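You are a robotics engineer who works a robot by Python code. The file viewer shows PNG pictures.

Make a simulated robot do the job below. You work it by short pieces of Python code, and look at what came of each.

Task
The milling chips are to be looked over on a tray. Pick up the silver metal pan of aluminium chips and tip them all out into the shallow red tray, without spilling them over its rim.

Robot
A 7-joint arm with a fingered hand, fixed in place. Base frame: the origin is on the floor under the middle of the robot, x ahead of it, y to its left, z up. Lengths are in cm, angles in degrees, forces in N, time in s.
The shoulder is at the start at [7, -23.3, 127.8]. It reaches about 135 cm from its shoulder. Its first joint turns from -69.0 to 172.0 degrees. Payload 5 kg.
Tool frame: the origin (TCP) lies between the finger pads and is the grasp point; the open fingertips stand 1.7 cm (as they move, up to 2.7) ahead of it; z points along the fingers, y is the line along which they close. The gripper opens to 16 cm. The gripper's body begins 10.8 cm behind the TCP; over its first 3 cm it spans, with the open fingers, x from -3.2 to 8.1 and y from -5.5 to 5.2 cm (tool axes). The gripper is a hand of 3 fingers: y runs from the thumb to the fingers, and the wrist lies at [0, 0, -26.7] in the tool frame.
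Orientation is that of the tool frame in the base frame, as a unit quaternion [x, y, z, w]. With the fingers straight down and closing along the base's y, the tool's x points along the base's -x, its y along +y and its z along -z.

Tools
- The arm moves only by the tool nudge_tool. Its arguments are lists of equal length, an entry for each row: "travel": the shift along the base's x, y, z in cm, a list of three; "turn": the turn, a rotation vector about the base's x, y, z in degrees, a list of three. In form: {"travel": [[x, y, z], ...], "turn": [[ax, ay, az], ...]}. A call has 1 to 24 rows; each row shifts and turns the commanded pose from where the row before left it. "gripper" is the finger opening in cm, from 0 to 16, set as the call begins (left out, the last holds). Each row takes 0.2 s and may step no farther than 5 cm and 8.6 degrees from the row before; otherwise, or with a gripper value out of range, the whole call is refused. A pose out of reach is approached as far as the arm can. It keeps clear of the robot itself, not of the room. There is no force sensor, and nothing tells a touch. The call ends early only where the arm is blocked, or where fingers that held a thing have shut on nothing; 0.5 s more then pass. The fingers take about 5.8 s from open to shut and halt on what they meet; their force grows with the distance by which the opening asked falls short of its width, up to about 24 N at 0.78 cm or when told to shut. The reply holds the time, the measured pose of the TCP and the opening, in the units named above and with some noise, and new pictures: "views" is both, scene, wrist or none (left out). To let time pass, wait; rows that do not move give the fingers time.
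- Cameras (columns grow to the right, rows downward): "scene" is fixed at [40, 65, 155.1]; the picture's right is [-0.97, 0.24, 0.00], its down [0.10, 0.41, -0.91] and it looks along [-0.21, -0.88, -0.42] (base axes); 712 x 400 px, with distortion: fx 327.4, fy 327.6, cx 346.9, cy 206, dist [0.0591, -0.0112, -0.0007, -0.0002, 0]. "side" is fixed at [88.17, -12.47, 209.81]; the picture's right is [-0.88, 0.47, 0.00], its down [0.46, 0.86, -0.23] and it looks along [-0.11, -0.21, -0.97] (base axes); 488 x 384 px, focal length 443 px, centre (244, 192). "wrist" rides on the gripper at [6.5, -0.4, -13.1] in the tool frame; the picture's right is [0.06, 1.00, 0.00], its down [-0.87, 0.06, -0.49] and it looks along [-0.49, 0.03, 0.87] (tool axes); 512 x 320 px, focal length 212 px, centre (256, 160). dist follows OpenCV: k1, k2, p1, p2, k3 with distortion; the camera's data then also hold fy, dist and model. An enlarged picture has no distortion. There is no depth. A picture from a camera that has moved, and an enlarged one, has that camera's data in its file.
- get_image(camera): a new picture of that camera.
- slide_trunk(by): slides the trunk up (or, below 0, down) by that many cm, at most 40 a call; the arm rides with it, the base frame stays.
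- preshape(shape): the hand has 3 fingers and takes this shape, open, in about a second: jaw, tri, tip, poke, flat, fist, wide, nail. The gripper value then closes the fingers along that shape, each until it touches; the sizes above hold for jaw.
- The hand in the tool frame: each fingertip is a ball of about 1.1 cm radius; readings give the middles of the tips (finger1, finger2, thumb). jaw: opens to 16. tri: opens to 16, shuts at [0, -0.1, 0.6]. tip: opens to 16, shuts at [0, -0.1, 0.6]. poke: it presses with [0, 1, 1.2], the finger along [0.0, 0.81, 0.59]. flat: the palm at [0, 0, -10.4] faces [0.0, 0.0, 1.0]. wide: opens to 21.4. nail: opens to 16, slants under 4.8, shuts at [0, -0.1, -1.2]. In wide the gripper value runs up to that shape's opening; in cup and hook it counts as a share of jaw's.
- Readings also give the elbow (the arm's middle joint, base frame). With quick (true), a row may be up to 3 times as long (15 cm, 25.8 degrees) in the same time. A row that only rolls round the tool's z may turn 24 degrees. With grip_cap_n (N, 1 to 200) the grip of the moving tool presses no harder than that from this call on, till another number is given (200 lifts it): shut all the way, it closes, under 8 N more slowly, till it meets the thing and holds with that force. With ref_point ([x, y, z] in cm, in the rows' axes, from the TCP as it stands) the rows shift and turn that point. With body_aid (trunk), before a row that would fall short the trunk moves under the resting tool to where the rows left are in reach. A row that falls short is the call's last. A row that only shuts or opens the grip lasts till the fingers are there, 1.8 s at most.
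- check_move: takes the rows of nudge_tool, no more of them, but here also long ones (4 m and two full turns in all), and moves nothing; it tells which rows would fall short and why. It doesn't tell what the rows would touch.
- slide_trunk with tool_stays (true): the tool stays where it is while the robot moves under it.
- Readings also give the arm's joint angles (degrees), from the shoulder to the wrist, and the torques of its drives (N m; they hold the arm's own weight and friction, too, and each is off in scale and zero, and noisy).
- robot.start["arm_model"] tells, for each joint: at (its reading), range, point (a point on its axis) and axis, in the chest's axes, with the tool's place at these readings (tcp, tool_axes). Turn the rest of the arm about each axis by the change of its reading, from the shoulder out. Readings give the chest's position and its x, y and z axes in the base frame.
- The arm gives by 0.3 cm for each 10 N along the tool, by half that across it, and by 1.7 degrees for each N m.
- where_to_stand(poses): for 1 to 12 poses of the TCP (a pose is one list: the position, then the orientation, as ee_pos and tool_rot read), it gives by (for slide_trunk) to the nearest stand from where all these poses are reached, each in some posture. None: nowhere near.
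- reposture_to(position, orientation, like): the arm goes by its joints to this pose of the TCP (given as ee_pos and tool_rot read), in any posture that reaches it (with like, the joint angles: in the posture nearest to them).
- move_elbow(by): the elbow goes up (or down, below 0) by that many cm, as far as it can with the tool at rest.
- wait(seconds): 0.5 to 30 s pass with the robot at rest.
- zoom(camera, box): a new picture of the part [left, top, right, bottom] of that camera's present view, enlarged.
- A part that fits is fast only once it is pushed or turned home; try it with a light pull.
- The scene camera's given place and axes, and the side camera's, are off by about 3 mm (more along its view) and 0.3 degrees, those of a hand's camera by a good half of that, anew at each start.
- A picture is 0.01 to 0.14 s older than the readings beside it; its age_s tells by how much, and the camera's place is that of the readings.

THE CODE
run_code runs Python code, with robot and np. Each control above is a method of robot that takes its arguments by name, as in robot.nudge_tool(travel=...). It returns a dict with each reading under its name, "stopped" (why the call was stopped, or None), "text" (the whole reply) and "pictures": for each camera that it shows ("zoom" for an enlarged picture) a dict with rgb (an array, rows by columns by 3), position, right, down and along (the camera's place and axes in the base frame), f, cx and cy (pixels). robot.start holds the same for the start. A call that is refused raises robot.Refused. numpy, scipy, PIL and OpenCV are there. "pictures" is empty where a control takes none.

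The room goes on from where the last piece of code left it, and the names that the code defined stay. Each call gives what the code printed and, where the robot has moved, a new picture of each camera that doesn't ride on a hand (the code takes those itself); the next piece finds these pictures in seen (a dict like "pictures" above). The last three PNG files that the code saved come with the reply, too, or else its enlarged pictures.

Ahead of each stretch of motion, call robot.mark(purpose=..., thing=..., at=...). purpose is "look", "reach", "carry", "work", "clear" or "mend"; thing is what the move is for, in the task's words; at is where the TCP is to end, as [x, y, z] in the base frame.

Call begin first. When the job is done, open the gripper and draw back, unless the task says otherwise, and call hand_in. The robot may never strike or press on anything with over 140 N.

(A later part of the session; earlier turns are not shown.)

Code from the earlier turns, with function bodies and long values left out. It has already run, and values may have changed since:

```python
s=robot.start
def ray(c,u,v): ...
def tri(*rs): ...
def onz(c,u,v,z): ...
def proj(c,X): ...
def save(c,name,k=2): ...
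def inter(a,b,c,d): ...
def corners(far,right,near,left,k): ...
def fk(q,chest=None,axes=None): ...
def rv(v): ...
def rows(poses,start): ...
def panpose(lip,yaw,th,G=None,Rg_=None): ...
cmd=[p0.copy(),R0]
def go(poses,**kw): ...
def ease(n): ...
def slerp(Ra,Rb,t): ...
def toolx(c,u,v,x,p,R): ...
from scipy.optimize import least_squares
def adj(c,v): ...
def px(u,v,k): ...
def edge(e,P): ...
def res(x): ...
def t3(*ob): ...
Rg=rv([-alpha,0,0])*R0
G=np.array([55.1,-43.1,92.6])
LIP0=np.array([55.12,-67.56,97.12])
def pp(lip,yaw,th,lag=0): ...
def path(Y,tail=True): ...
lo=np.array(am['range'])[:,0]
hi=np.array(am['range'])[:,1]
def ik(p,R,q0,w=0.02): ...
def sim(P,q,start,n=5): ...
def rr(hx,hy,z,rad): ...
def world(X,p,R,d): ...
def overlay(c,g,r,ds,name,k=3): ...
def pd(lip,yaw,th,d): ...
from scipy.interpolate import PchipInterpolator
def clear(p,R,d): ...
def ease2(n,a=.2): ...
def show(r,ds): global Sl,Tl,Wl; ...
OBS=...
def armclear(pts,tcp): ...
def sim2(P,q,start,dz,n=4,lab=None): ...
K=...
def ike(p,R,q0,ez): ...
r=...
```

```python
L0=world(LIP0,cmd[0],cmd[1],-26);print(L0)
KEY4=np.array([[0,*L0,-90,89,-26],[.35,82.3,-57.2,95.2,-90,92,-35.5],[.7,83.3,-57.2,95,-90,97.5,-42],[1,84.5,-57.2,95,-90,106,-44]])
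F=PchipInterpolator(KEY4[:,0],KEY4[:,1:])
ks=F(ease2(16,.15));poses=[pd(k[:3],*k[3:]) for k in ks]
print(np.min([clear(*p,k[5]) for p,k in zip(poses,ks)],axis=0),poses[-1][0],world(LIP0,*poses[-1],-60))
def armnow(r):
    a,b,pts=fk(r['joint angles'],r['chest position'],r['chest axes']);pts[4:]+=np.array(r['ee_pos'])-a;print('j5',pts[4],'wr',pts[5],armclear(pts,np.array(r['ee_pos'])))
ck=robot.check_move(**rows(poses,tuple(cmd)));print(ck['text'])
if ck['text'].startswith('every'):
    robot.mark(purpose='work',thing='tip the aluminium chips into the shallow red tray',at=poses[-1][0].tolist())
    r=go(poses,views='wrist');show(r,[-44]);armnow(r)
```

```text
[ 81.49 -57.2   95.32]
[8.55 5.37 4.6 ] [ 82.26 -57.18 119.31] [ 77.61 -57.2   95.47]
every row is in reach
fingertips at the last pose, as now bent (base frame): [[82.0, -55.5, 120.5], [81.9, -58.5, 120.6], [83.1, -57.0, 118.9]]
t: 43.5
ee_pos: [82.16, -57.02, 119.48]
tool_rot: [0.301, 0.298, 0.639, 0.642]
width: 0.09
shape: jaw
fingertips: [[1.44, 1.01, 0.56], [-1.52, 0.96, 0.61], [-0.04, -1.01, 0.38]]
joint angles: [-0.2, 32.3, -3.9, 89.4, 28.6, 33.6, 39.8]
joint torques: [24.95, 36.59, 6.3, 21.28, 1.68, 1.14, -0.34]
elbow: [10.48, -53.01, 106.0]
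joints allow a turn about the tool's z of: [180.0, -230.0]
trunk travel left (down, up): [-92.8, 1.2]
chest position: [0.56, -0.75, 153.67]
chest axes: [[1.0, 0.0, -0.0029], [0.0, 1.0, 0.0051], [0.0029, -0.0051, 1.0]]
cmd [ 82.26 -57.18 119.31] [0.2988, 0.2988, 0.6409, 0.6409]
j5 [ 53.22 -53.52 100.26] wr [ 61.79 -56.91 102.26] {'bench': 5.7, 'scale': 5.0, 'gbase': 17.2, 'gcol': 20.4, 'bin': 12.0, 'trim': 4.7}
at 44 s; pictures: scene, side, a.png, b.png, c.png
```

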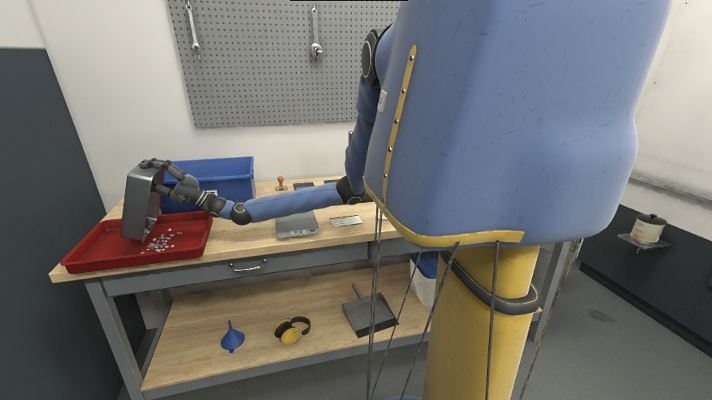

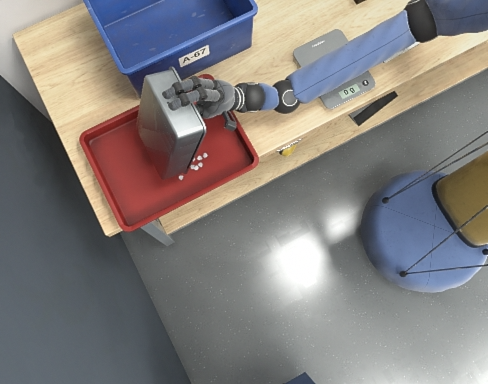

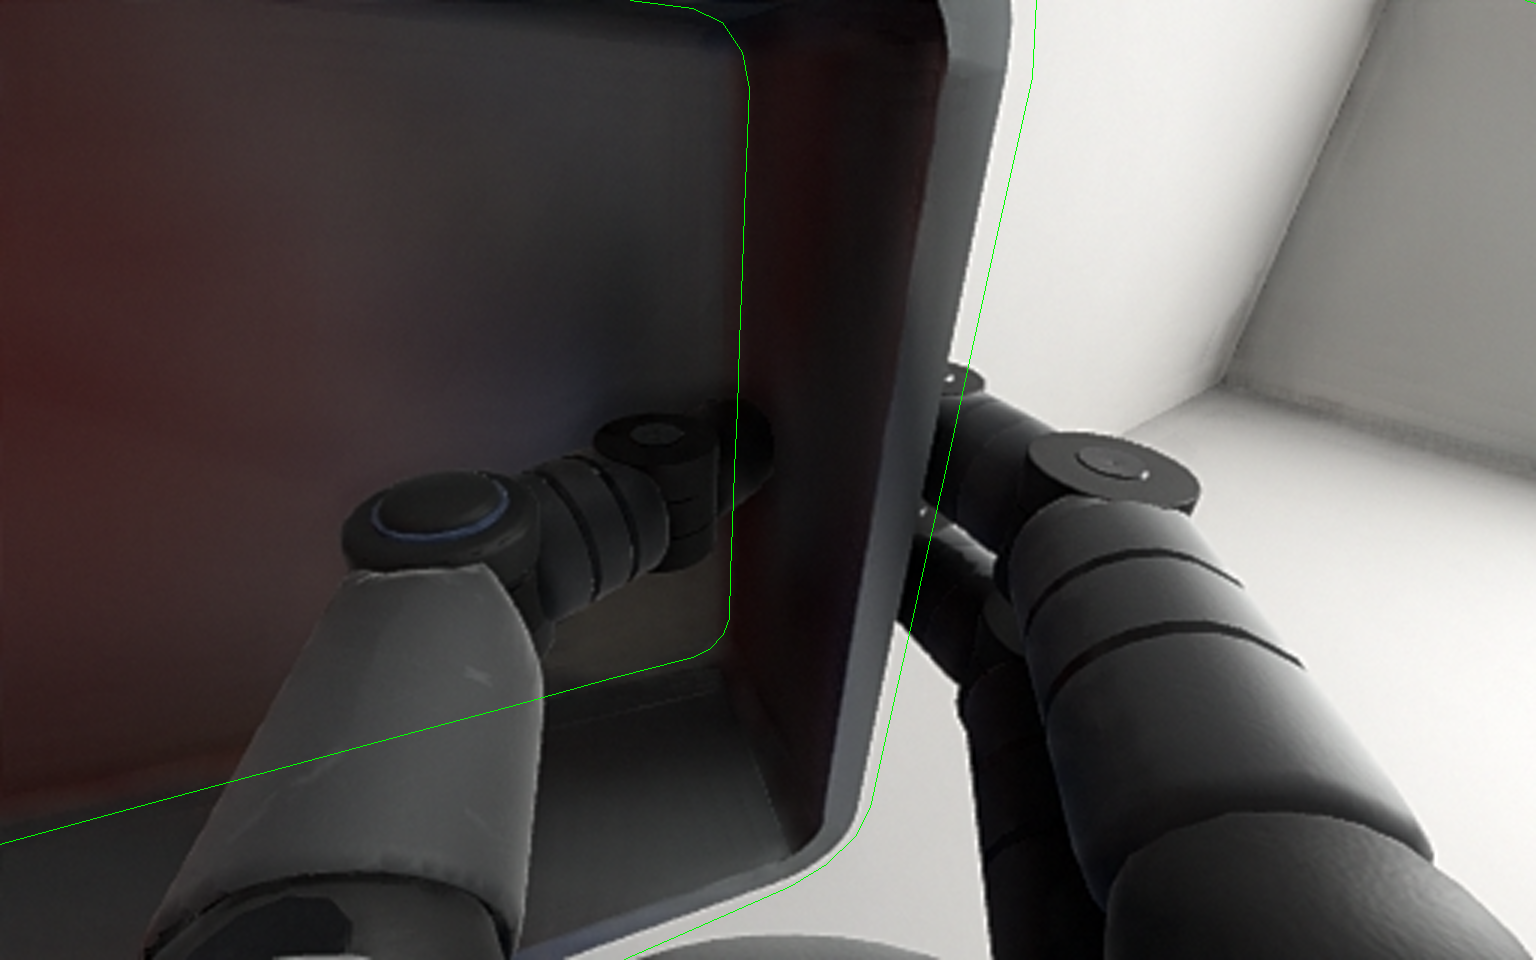

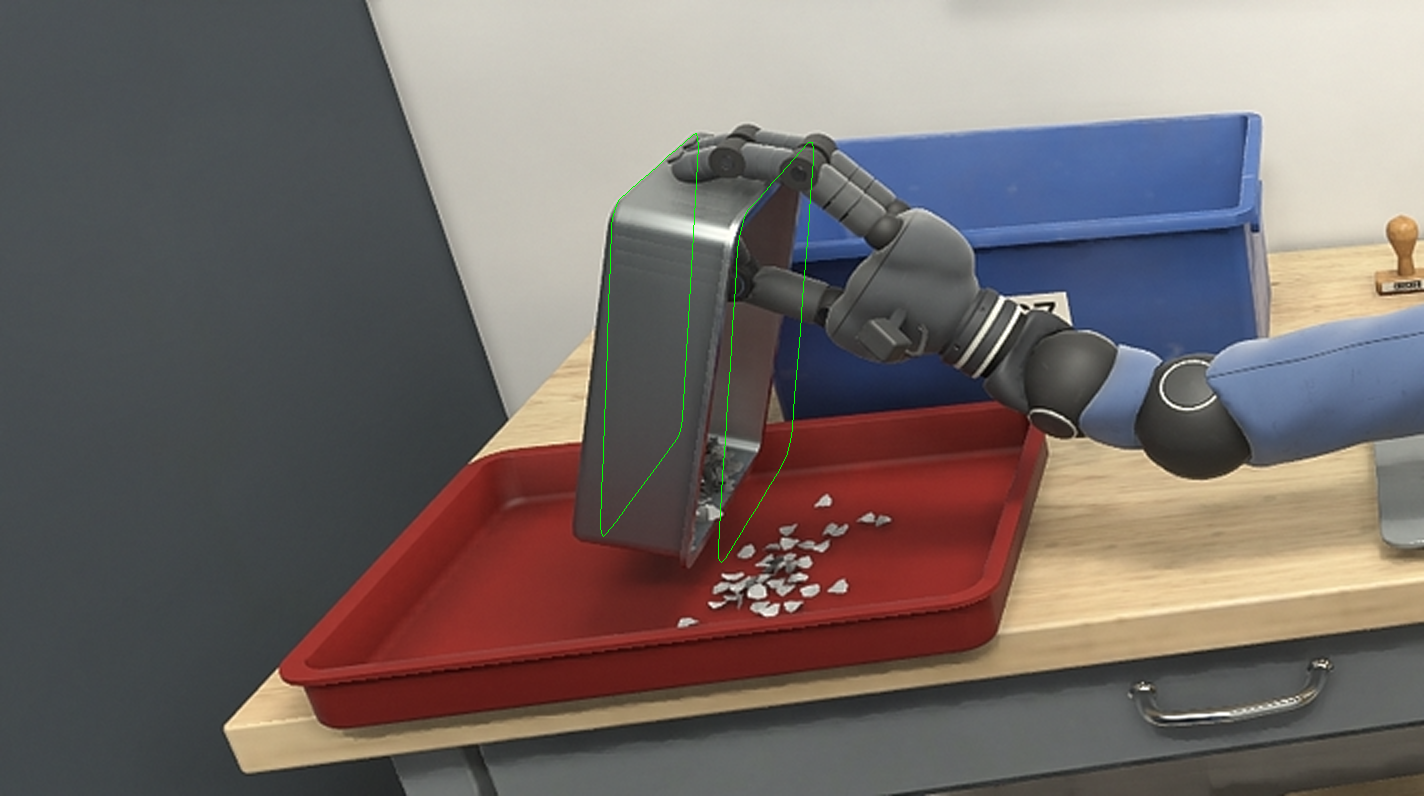

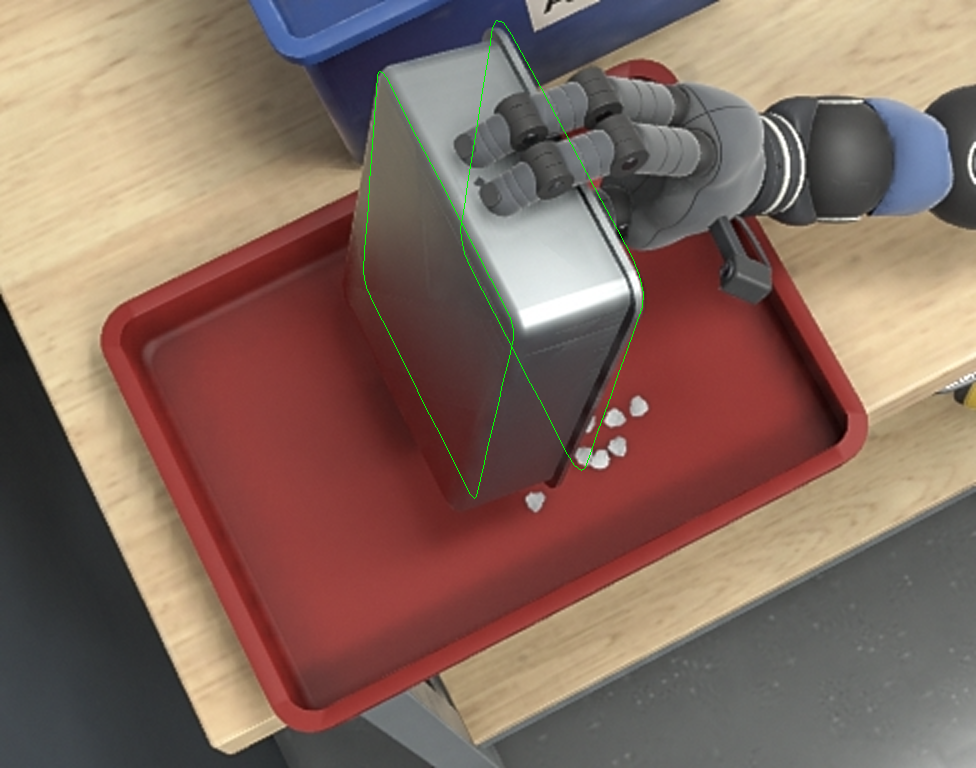

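```python
L0=world(LIP0,cmd[0],cmd[1],-40);print(L0)
KEY5=np.array([[0,*L0,-90,110,-40],[.43,86.5,-57.2,95.3,-90,120,-40],[.7,86.5,-57.2,97.5,-90,126,-40],[1,87,-57.2,100.6,-90,133,-40]])
F=PchipInterpolator(KEY5[:,0],KEY5[:,1:])
ks=F(ease2(20,.12));poses=[pd(k[:3],*k[3:]) for k in ks]
def simrows(poses,r,show_=True):
    D=np.array(r['chest position'])-s['chest position'];q=np.array(r['joint angles']);off=cmd[0]-fk(q)[0];m=99
    for p,R in poses:
        q,e=ik(p-off,R,q);pts=fk(q)[2]+off;c=armclear(pts,p);m=min(m,*c.values())
        if show_:print(q.round(0),round(e,1),pts[3].round(0),pts[5].round(1),c)
    return m
m=simrows(poses,r)
ck=robot.check_move(**rows(poses,tuple(cmd)));print(ck['text'],m)
if ck['text'].startswith('every') and m>1.9:
    robot.mark(purpose='work',thing='tip the aluminium chips into the shallow red tray',at=poses[-1][0].tolist())
    r=go(poses,views='wrist');show(r,[]);armnow(r)
```

```text
[ 86.22 -57.2   95.18]
[-0. 32. -4. 89. 29. 34. 40.] 0.0 [ 11. -54. 105.] [ 61.8 -57.2 102.1] {'bench': 5.5, 'scale': 4.8, 'gbase': 16.5, 'gcol': 20.0, 'bin': 11.8, 'trim': 4.5}
[-0. 32. -4. 89. 29. 35. 40.] 0.0 [ 11. -54. 105.] [ 61.7 -57.2 101.7] {'bench': 5.1, 'scale': 4.5, 'gbase': 16.7, 'gcol': 20.3, 'bin': 11.8, 'trim': 4.3}
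[-0. 31. -3. 88. 30. 37. 41.] 0.0 [ 11. -53. 105.] [ 61.7 -57.2 101.1] {'bench': 4.6, 'scale': 4.0, 'gbase': 17.0, 'gcol': 20.8, 'bin': 11.7, 'trim': 3.9}
[-0. 31. -3. 88. 30. 38. 41.] 0.0 [ 11. -53. 105.] [ 61.6 -57.2 100.6] {'bench': 4.1, 'scale': 3.5, 'gbase': 17.4, 'gcol': 21.3, 'bin': 11.7, 'trim': 3.4}
[-0. 30. -3. 87. 31. 40. 41.] 0.0 [ 11. -52. 104.] [ 61.5 -57.2 100. ] {'bench': 3.5, 'scale': 3.1, 'gbase': 17.7, 'gcol': 21.8, 'bin': 11.7, 'trim': 3.1}
[-0. 29. -3. 87. 31. 42. 42.] 0.0 [ 11. -52. 104.] [ 61.4 -57.2  99.4] {'bench': 3.0, 'scale': 2.6, 'gbase': 18.1, 'gcol': 22.3, 'bin': 11.6, 'trim': 2.7}
[-0. 29. -2. 86. 32. 44. 42.] 0.0 [ 11. -51. 104.] [ 61.4 -57.2  98.9] {'bench': 2.5, 'scale': 2.2, 'gbase': 18.5, 'gcol': 22.9, 'bin': 11.6, 'trim': 2.4}
[ 0. 28. -2. 86. 32. 45. 42.] 0.0 [ 11. -51. 103.] [ 61.3 -57.2  98.4] {'bench': 2.0, 'scale': 1.8, 'gbase': 18.9, 'gcol': 23.4, 'bin': 11.6, 'trim': 2.1}
[ 0. 27. -1. 85. 33. 47. 43.] 0.0 [ 11. -50. 103.] [ 61.2 -57.2  97.8] {'bench': 1.5, 'scale': 1.4, 'gbase': 19.3, 'gcol': 24.0, 'bin': 11.6, 'trim': 1.8}
[ 0. 27. -1. 85. 33. 49. 43.] 0.0 [ 11. -50. 103.] [ 61.2 -57.2  97.5] {'bench': 1.3, 'scale': 1.2, 'gbase': 19.7, 'gcol': 24.5, 'bin': 11.6, 'trim': 1.7}
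[ 0. 26. -1. 85. 34. 50. 44.] 0.0 [ 11. -49. 103.] [ 61.2 -57.2  97.4] {'bench': 1.2, 'scale': 1.0, 'gbase': 20.0, 'gcol': 24.8, 'bin': 11.6, 'trim': 1.7}
[ 0. 26. -0. 85. 34. 51. 44.] 0.0 [ 11. -49. 103.] [ 61.1 -57.2  97.5] {'bench': 1.2, 'scale': 1.0, 'gbase': 20.3, 'gcol': 25.2, 'bin': 11.6, 'trim': 1.7}
[ 0. 26.  0. 85. 35. 52. 44.] 0.0 [ 12. -48. 102.] [ 61.1 -57.2  97.5] {'bench': 1.2, 'scale': 1.0, 'gbase': 20.6, 'gcol': 25.6, 'bin': 11.6, 'trim': 1.7}
[ 0. 25.  1. 85. 35. 53. 45.] 0.0 [ 12. -48. 102.] [ 61.1 -57.2  97.5] {'bench': 1.1, 'scale': 0.9, 'gbase': 21.0, 'gcol': 26.0, 'bin': 11.6, 'trim': 1.7}
[ 1. 25.  1. 84. 36. 55. 45.] 0.0 [ 12. -48. 102.] [ 61.2 -57.2  97.4] {'bench': 1.1, 'scale': 0.8, 'gbase': 21.3, 'gcol': 26.4, 'bin': 11.6, 'trim': 1.7}
[ 1. 24.  2. 84. 36. 56. 46.] 0.0 [ 12. -47. 102.] [ 61.3 -57.2  97.4] {'bench': 1.1, 'scale': 0.7, 'gbase': 21.7, 'gcol': 26.9, 'bin': 11.6, 'trim': 1.6}
[ 1. 23.  2. 84. 36. 57. 46.] 0.0 [ 12. -47. 102.] [ 61.5 -57.2  97.4] {'bench': 1.1, 'scale': 0.7, 'gbase': 22.1, 'gcol': 27.4, 'bin': 11.6, 'trim': 1.4}
[ 2. 23.  3. 84. 37. 58. 47.] 0.0 [ 13. -46. 101.] [ 61.6 -57.2  97.5] {'bench': 1.1, 'scale': 0.7, 'gbase': 22.5, 'gcol': 28.0, 'bin': 11.6, 'trim': 1.3}
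[ 2. 23.  3. 84. 37. 59. 47.] 0.0 [ 13. -46. 101.] [ 61.8 -57.2  97.5] {'bench': 1.1, 'scale': 0.7, 'gbase': 22.8, 'gcol': 28.3, 'bin': 11.7, 'trim': 1.2}
[ 2. 22.  3. 84. 37. 59. 47.] 0.0 [ 13. -46. 101.] [ 61.8 -57.2  97.5] {'bench': 1.1, 'scale': 0.7, 'gbase': 22.9, 'gcol': 28.4, 'bin': 11.7, 'trim': 1.2}
every row is in reach
fingertips at the last pose, as now bent (base frame): [[73.1, -55.5, 122.4], [73.1, -58.5, 122.4], [74.8, -57.0, 121.3]] 0.7
at 44 s; pictures: scene, side
```

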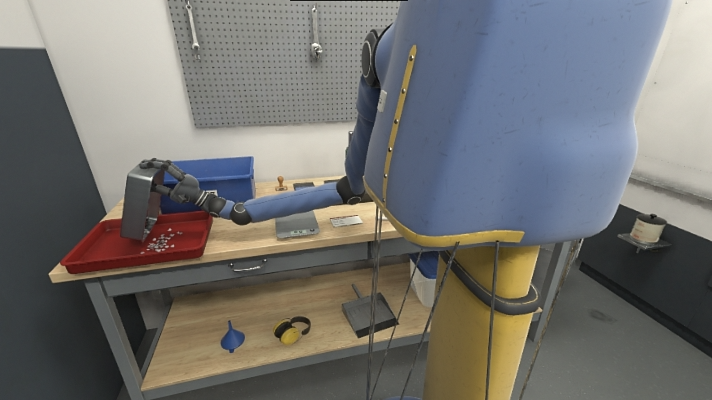

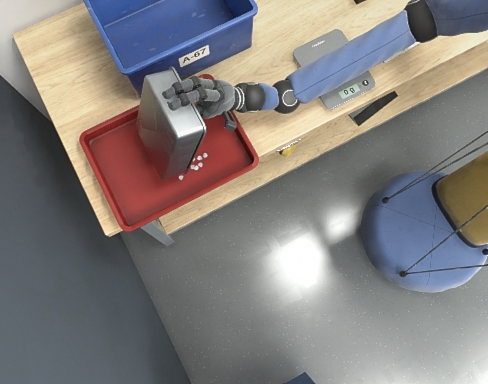

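```python
KEY5=np.array([[0,*L0,-90,110,-40],[.3,86.4,-57.2,95.4,-90,115.5,-40],[.53,86.5,-57.2,96.7,-90,120,-40],[1,86.6,-57.2,100.3,-90,129,-40]])
F=PchipInterpolator(KEY5[:,0],KEY5[:,1:])
ks=F(ease2(20,.12));poses=[pd(k[:3],*k[3:]) for k in ks]
m=simrows(poses,r,False)
ck=robot.check_move(**rows(poses,tuple(cmd)));print(ck['text'],m)
if ck['text'].startswith('every') and m>1.9:
    robot.mark(purpose='work',thing='tip the aluminium chips into the shallow red tray',at=poses[-1][0].tolist())
    r=go(poses,views='wrist');show(r,[]);armnow(r)
    save(robot.zoom(camera='scene',box=[100,195,200,262])['pictures']['zoom'],'a.png',2)
```

```text
every row is in reach
fingertips at the last pose, as now bent (base frame): [[74.3, -55.5, 123.0], [74.3, -58.5, 123.0], [75.9, -57.0, 121.8]] 1.7
at 44 s; pictures: scene, side
```

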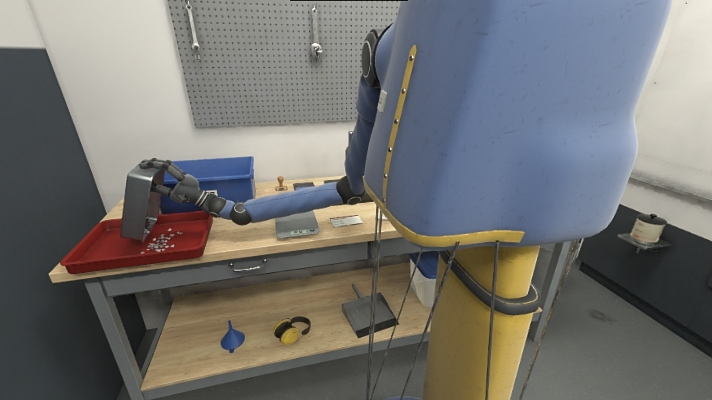

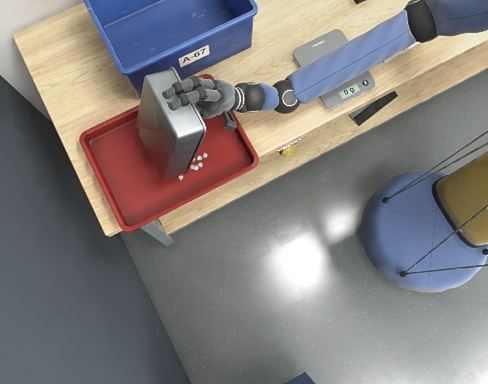

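```python
KEY5[2:,3]+=0.3
F=PchipInterpolator(KEY5[:,0],KEY5[:,1:])
ks=F(ease2(20,.12));poses=[pd(k[:3],*k[3:]) for k in ks]
m=simrows(poses,r,False);print(m)
if m>1.7:
    robot.mark(purpose='work',thing='tip the aluminium chips into the shallow red tray',at=poses[-1][0].tolist())
    r=go(poses,views='wrist');show(r,[]);armnow(r)
    save(robot.zoom(camera='scene',box=[100,195,200,262])['pictures']['zoom'],'a.png',2)
```

```text
1.9
t: 48.7
ee_pos: [74.93, -57.07, 122.2]
tool_rot: [0.191, 0.191, 0.681, 0.681]
width: 0.07
shape: jaw
fingertips: [[1.44, 1.01, 0.56], [-1.52, 0.96, 0.61], [-0.04, -1.01, 0.38]]
joint angles: [0.5, 25.0, 1.9, 86.4, 35.0, 53.7, 44.7]
joint torques: [23.58, 31.46, 3.55, 20.4, 0.88, 0.86, -0.3]
elbow: [11.18, -46.77, 103.06]
joints allow a turn about the tool's z of: [190.0, -240.0]
trunk travel left (down, up): [-92.8, 1.2]
chest position: [0.55, -0.7, 153.67]
chest axes: [[1.0, 0.0, -0.0028], [0.0, 1.0, 0.0048], [0.0028, -0.0048, 1.0]]
cmd [ 75.   -57.18 122.12] [0.189, 0.189, 0.6814, 0.6814]
j5 [ 53.71 -51.76  97.31] wr [ 61.21 -57.1   99.33] {'bench': 2.7, 'scale': 2.2, 'gbase': 21.6, 'gcol': 26.5, 'bin': 11.9, 'trim': 2.8}
at 49 s; pictures: scene, side, b.png, c.png, a.png
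```

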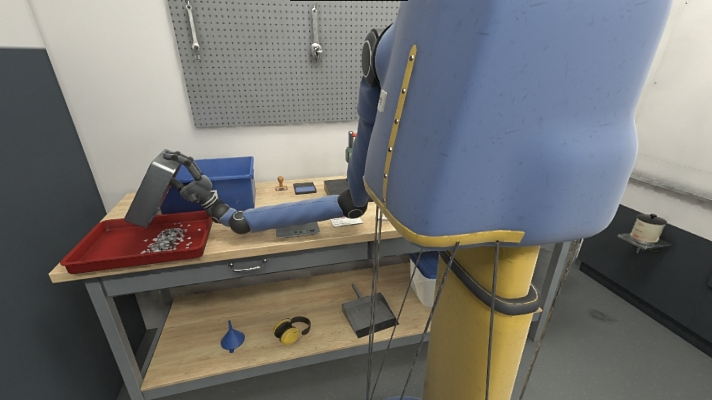

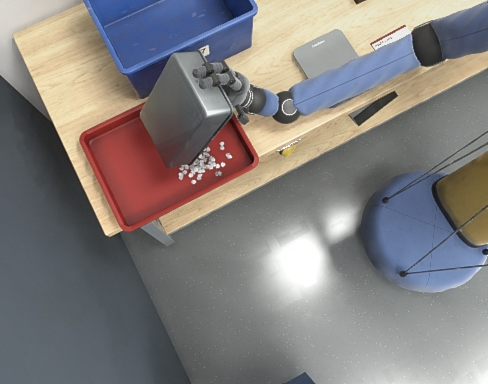

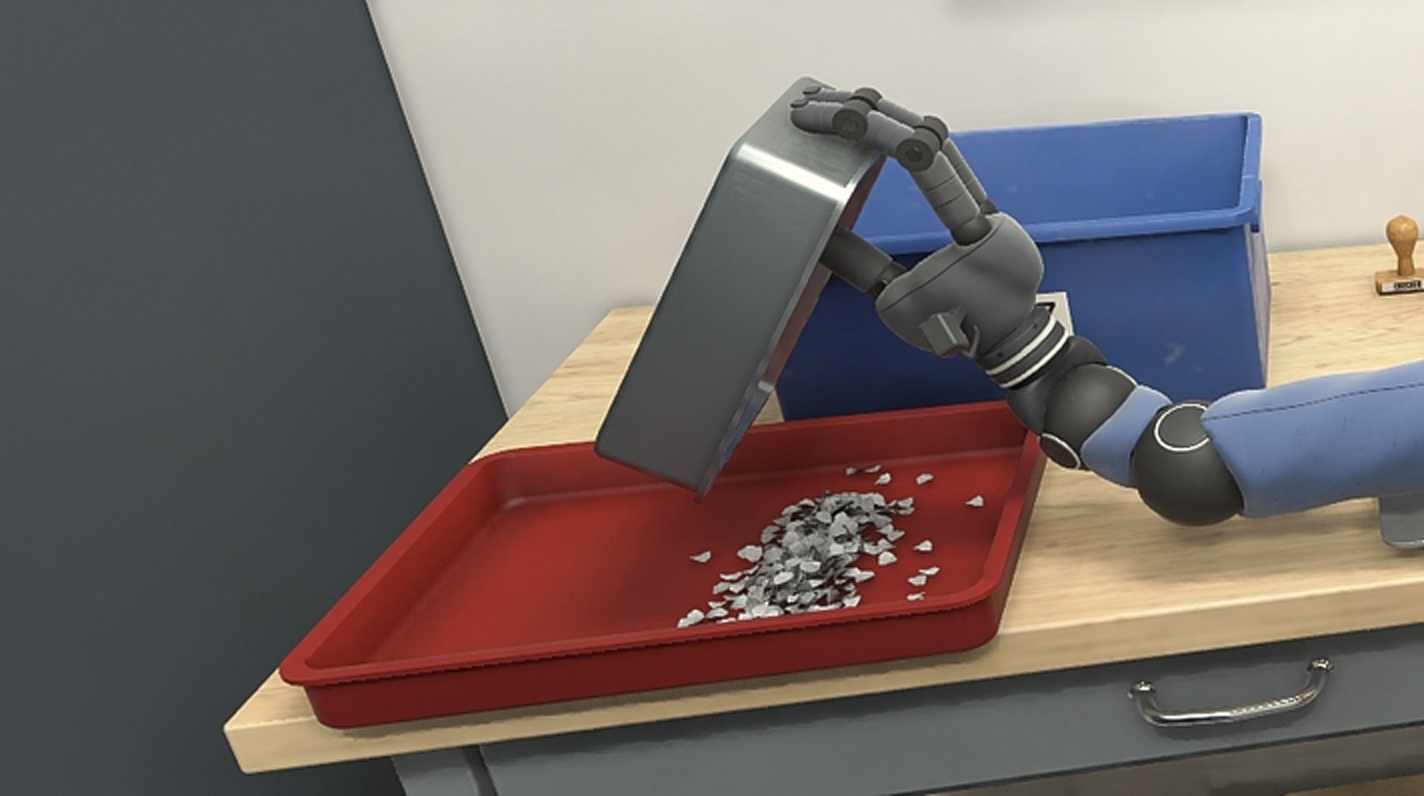

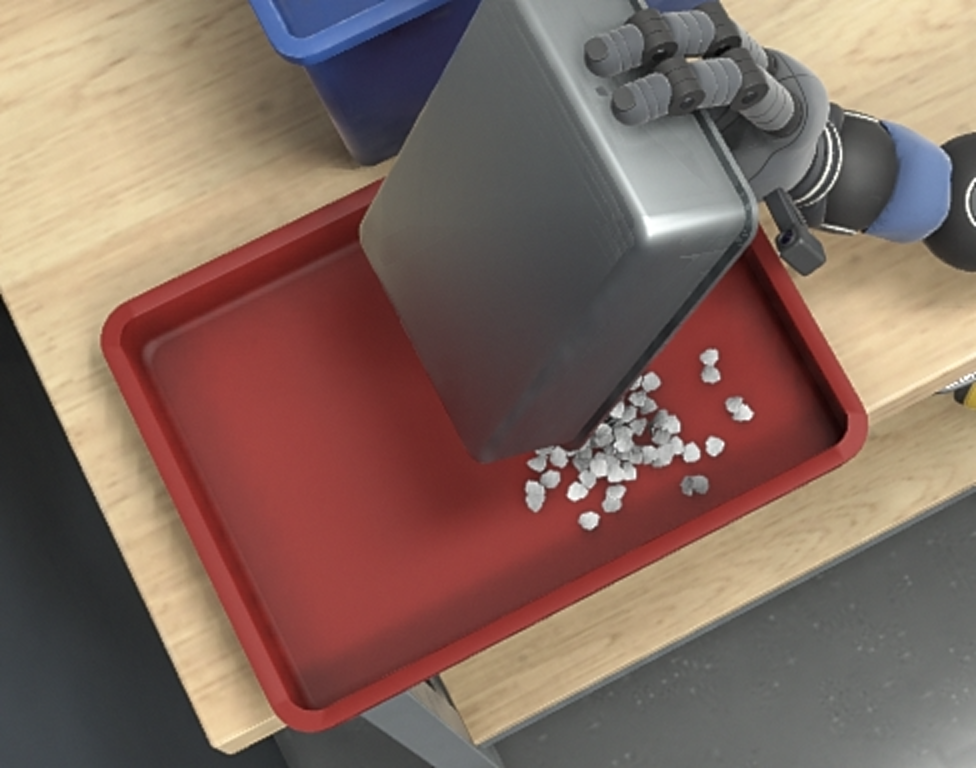

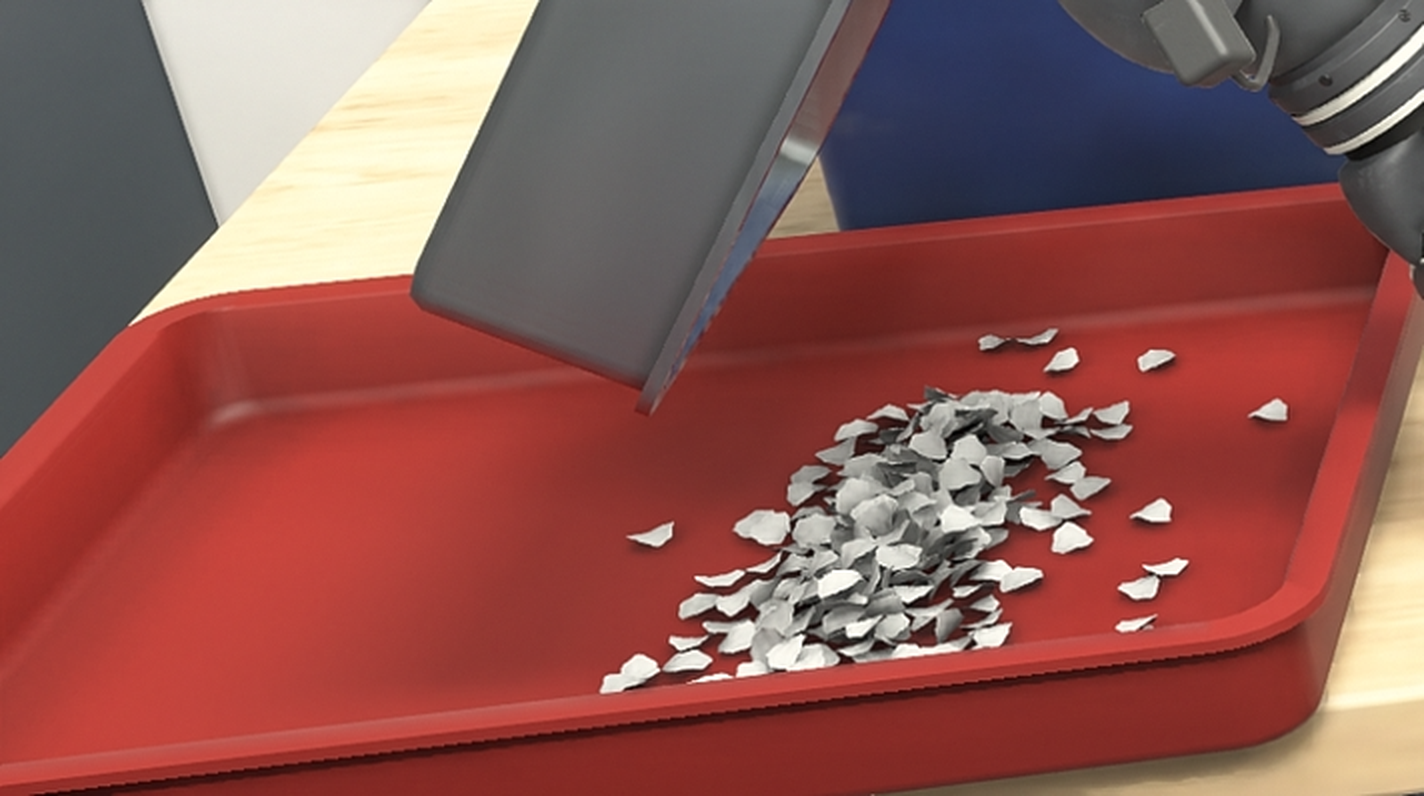

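```python
L0=world(LIP0,cmd[0],cmd[1],-40);print(L0)
KEY6=np.array([[0,*L0,-90,129,-40],[1,87.3,-57.2,104.8,-90,137,-40]])
F=PchipInterpolator(KEY6[:,0],KEY6[:,1:])
P6=[pd(k[:3],*k[3:]) for k in F(ease2(6,.25))]
KEY7=np.array([[0,*KEY6[-1,1:]],[.3,83,-57.2,100,-90,106,-39],[.62,78,-57.2,99.5,-90,87,-22],[1,76,-57.5,101,-80,62,3]])
F=PchipInterpolator(KEY7[:,0],KEY7[:,1:])
ks=F(ease2(22,.15));P7=[pd(k[:3],*k[3:]) for k in ks]
print(np.min([clear(*p,k[5]) for p,k in zip(P7,ks)],axis=0))
KEY8=np.array([[0,*KEY7[-1,1:]],[.35,70,-60.5,104.5,-53,32,5],[.72,60,-65,105,-20,9,5],[1,55.12,-67.6,102,0,2,5]])
F=PchipInterpolator(KEY8[:,0],KEY8[:,1:])
ks=F(ease2(22,.15));P8=[pd(k[:3],*k[3:]) for k in ks]
print(np.min([clear(*p,k[5]) for p,k in zip(P8,ks)],axis=0))
allp=P6[2::3]+P7[1::2]+P8[3::2]+[(G,Rg)]
simrows(allp,r)
print(robot.check_move(**rows(allp,tuple(cmd)))['text'])
ro=rows(P6+P7+P8,tuple(cmd));print(np.linalg.norm(ro['travel'],axis=1).max(),np.linalg.norm(ro['turn'],axis=1).max());print(np.array([p for p,_ in allp]))
```

```text
[ 86.6 -57.2 100.6]
[8.49 7.2  8.01]
[7.2  2.24 4.61]
[ 1. 23.  3. 86. 36. 57. 46.] 0.0 [ 12. -47. 102.] [ 61.8 -57.2  99.6] {'bench': 2.9, 'scale': 2.0, 'gbase': 22.2, 'gcol': 27.5, 'bin': 11.9, 'trim': 2.6}
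[ 2. 22.  5. 86. 37. 60. 48.] 0.0 [ 13. -45. 101.] [ 62.4 -57.2 100. ] {'bench': 3.2, 'scale': 2.2, 'gbase': 23.4, 'gcol': 29.0, 'bin': 12.1, 'trim': 2.5}
[ 1. 24.  3. 88. 36. 56. 46.] 0.0 [ 12. -47. 102.] [ 61.7 -57.2 100.9] {'bench': 4.1, 'scale': 2.9, 'gbase': 21.7, 'gcol': 26.9, 'bin': 12.2, 'trim': 3.7}
[-2. 29.  1. 93. 32. 43. 42.] 0.0 [ 10. -52. 104.] [ 60.2 -57.2 103.8] {'bench': 6.6, 'scale': 5.2, 'gbase': 18.0, 'gcol': 22.1, 'bin': 12.6, 'trim': 6.9}
[-4. 34. -1. 97. 27. 30. 39.] 0.0 [  8. -55. 106.] [ 59.2 -57.2 107. ] {'bench': 9.7, 'scale': 8.0, 'gbase': 15.6, 'gcol': 18.2, 'bin': 13.1, 'trim': 10.1}
[ -5.  38.  -1. 101.  23.  18.  39.] 0.0 [  7. -58. 108.] [ 58.6 -57.2 110.4] {'bench': 11.8, 'scale': 11.1, 'gbase': 14.4, 'gcol': 15.1, 'bin': 13.6, 'trim': 13.4}
[ -7.  43.   0. 106.  18.   5.  41.] 0.0 [  6. -62. 111.] [ 57.1 -57.2 114.9] {'bench': 15.0, 'scale': 15.1, 'gbase': 14.1, 'gcol': 11.3, 'bin': 13.9, 'trim': 18.2}
[ -9.  49.   2. 111.  10. -10.  46.] 0.0 [  6. -66. 116.] [ 56.4 -57.2 120.4] {'bench': 19.3, 'scale': 20.1, 'gbase': 15.8, 'gcol': 7.1, 'bin': 14.5, 'trim': 21.6}
[ -6.  55.   2. 113.  -2. -23.  56.] 0.0 [  8. -70. 121.] [ 57.9 -57.2 125.9] {'bench': 24.2, 'scale': 25.5, 'gbase': 19.5, 'gcol': 3.4, 'bin': 17.1, 'trim': 24.2}
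[  3.  61.  -2. 111. -21. -29.  70.] 0.1 [ 13. -73. 126.] [ 61.3 -57.8 131.4] {'bench': 29.3, 'scale': 29.5, 'gbase': 24.4, 'gcol': 3.7, 'bin': 19.3, 'trim': 26.8}
[ 19.  62.  -9. 106. -47. -29.  81.] 0.1 [ 20. -73. 129.] [ 66.4 -58.2 136.4] {'bench': 32.1, 'scale': 30.3, 'gbase': 27.4, 'gcol': 10.3, 'bin': 20.7, 'trim': 29.5}
[ 36.  58. -17.  97. -68. -29.  86.] 0.1 [ 28. -71. 130.] [ 72.3 -58.  140.1] {'bench': 33.5, 'scale': 31.2, 'gbase': 31.0, 'gcol': 18.9, 'bin': 22.0, 'trim': 31.9}
[ 41.  56. -20.  93. -75. -29.  87.] 0.0 [ 32. -70. 131.] [ 74.7 -57.7 141.2] {'bench': 33.8, 'scale': 31.9, 'gbase': 33.0, 'gcol': 22.4, 'bin': 22.1, 'trim': 32.7}
[ 58.  54. -38.  82. -84. -21.  84.] 0.1 [ 39. -68. 137.] [ 81.1 -56.  142.5] {'bench': 33.4, 'scale': 37.6, 'gbase': 41.6, 'gcol': 31.2, 'bin': 23.7, 'trim': 33.9}
[ 73.  53. -63.  78. -84. -11.  82.] 0.1 [ 42. -67. 144.] [ 84.6 -52.9 142. ] {'bench': 32.0, 'scale': 45.0, 'gbase': 49.9, 'gcol': 37.9, 'bin': 24.9, 'trim': 33.2}
[ 83.  51. -82.  78. -84.  -4.  79.] 0.1 [ 45. -65. 149.] [ 85.9 -48.9 140.3] {'bench': 29.8, 'scale': 49.8, 'gbase': 55.6, 'gcol': 42.3, 'bin': 26.2, 'trim': 30.9}
[ 88.  49. -95.  82. -84.  -0.  77.] 0.0 [ 47. -64. 151.] [ 84.5 -44.4 137.6] {'bench': 26.9, 'scale': 46.3, 'gbase': 58.6, 'gcol': 44.7, 'bin': 27.8, 'trim': 26.9}
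[  92.   48. -105.   90.  -84.   -0.   76.] 0.0 [ 48. -63. 153.] [ 80.4 -39.8 134.4] {'bench': 24.1, 'scale': 40.5, 'gbase': 60.2, 'gcol': 46.1, 'bin': 29.4, 'trim': 21.8}
[  94.   48. -112.   99.  -84.   -3.   76.] 0.0 [ 48. -63. 154.] [ 74.5 -36.1 131.3] {'bench': 21.7, 'scale': 34.2, 'gbase': 61.0, 'gcol': 46.6, 'bin': 30.7, 'trim': 17.2}
[  95.   48. -117.  108.  -84.   -8.   76.] 0.0 [ 48. -64. 155.] [ 68.3 -33.9 129. ] {'bench': 19.9, 'scale': 28.6, 'gbase': 60.2, 'gcol': 46.5, 'bin': 31.3, 'trim': 14.6}
[  94.   48. -121.  115.  -84.  -14.   76.] 0.0 [ 47. -64. 154.] [ 62.1 -32.6 126.1] {'bench': 17.5, 'scale': 22.9, 'gbase': 55.2, 'gcol': 45.9, 'bin': 31.2, 'trim': 12.7}
[  93.   49. -123.  120.  -84.  -21.   76.] 0.0 [ 47. -65. 153.] [ 56.8 -32.4 123.6] {'bench': 15.2, 'scale': 18.2, 'gbase': 51.0, 'gcol': 44.9, 'bin': 30.8, 'trim': 12.4}
[  92.   50. -124.  122.  -84.  -23.   75.] 0.0 [ 46. -65. 152.] [ 55.1 -32.5 122.9] {'bench': 14.5, 'scale': 16.7, 'gbase': 49.6, 'gcol': 44.4, 'bin': 30.6, 'trim': 12.7}
[  88.   51. -125.  118.  -77.  -26.   70.] 0.0 [ 45. -66. 149.] [ 55.1 -34.  117.7] {'bench': 9.1, 'scale': 12.7, 'gbase': 47.9, 'gcol': 42.5, 'bin': 29.8, 'trim': 8.6}
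every row is in reach
fingertips at the last pose, as now bent (base frame): [[53.5, -42.2, 91.8], [56.5, -42.2, 91.8], [55.0, -44.0, 92.7]]
3.612343283797928 7.555155987800649
[[ 73.88 -57.18 123.36]
 [ 72.82 -57.18 124.5 ]
 [ 73.77 -57.18 124.72]
 [ 76.56 -57.18 124.83]
 [ 79.37 -57.18 124.48]
 [ 81.3  -57.18 124.33]
 [ 82.13 -57.18 124.12]
 [ 82.84 -57.18 123.77]
 [ 84.48 -57.17 123.22]
 [ 86.48 -56.92 122.55]
 [ 88.59 -56.23 121.74]
 [ 90.56 -55.22 120.85]
 [ 91.26 -54.79 120.5 ]
 [ 92.28 -52.1  118.62]
 [ 91.35 -49.43 116.5 ]
 [ 88.83 -46.77 113.91]
 [ 84.51 -44.37 110.94]
 [ 78.48 -42.6  107.96]
 [ 71.91 -41.72 105.42]
 [ 66.03 -41.59 103.53]
 [ 60.69 -42.   101.17]
 [ 56.45 -42.67  98.99]
 [ 55.1  -42.94  98.32]
 [ 55.1  -43.1   92.6 ]]
at 49 s; pictures: scene, side
```

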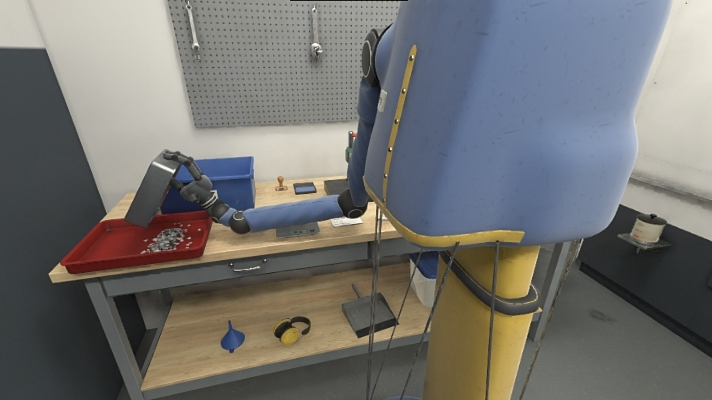

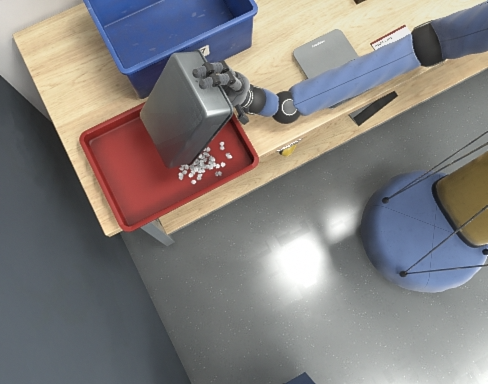

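```python
robot.mark(purpose='work',thing='tip the aluminium chips into the shallow red tray',at=P6[-1][0].tolist())
r=go(P6+[P6[-1]]*2);armnow(r)
Sx=robot.zoom(camera='scene',box=[100,195,200,262])['pictures']['zoom']
KEY7=np.array([[0,*KEY6[-1,1:]],[.3,84,-57.2,100,-90,106,-39],[.62,80,-57.2,99.5,-90,87,-22],[1,76,-57.5,101,-80,62,3]])
F=PchipInterpolator(KEY7[:,0],KEY7[:,1:])
P7=[pd(k[:3],*k[3:]) for k in F(ease2(24,.15))]
if r['stopped'] is None:
    robot.mark(purpose='work',thing='turn the silver metal pan back from tipping',at=P7[-1][0].tolist())
    r=go(P7,views='wrist');show(r,[3]);armnow(r)
```

```text
t: 50.4
ee_pos: [72.78, -56.95, 124.64]
tool_rot: [0.145, 0.142, 0.693, 0.691]
width: 0.06
shape: jaw
fingertips: [[1.44, 1.01, 0.56], [-1.52, 0.96, 0.61], [-0.04, -1.01, 0.38]]
joint angles: [2.4, 21.8, 5.0, 85.7, 36.7, 60.5, 47.5]
joint torques: [25.44, 28.2, 2.47, 21.48, 0.64, 0.59, -0.3]
elbow: [12.89, -44.53, 101.79]
joints allow a turn about the tool's z of: [190.0, -240.0]
trunk travel left (down, up): [-92.8, 1.2]
chest position: [0.38, -0.72, 153.65]
chest axes: [[1.0, 0.0, -0.0029], [0.0, 1.0, 0.0047], [0.0029, -0.0047, 1.0]]
cmd [ 72.82 -57.18 124.5 ] [0.141, 0.141, 0.6929, 0.6929]
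j5 [ 55.39 -50.9   98.02] wr [ 62.32 -56.94 100.1 ] {'bench': 3.4, 'scale': 2.5, 'gbase': 24.0, 'gcol': 29.4, 'bin': 12.3, 'trim': 2.6}
t: 55.7
ee_pos: [91.15, -54.52, 120.56]
tool_rot: [0.605, 0.721, 0.257, 0.219]
width: 0.04
shape: jaw
fingertips: [[1.48, 0.65, 0.41], [-1.54, 0.6, 0.37], [0.06, -1.38, 0.6]]
joint angles: [41.0, 56.7, -20.8, 94.0, -73.0, -28.7, 87.3]
joint torques: [41.42, 36.52, 11.09, 11.1, 2.2, -0.28, -0.44]
elbow: [30.84, -69.27, 131.83]
joints allow a turn about the tool's z of: [90.0, -270.0]
trunk travel left (down, up): [-92.8, 1.2]
chest position: [0.71, -0.95, 153.75]
chest axes: [[1.0, 0.0002, -0.0041], [-0.0001, 1.0, 0.006], [0.0041, -0.006, 1.0]]
cmd [ 91.26 -54.79 120.5 ] [0.6059, 0.7221, 0.2557, 0.2146]
j5 [ 69.68 -62.65 147.29] wr [ 74.3  -57.31 141.04] {'bench': 33.8, 'scale': 32.8, 'gbase': 33.5, 'gcol': 21.9, 'bin': 22.7, 'trim': 32.6}
at 56 s; pictures: scene, side, a.png, b.png, c.png
```

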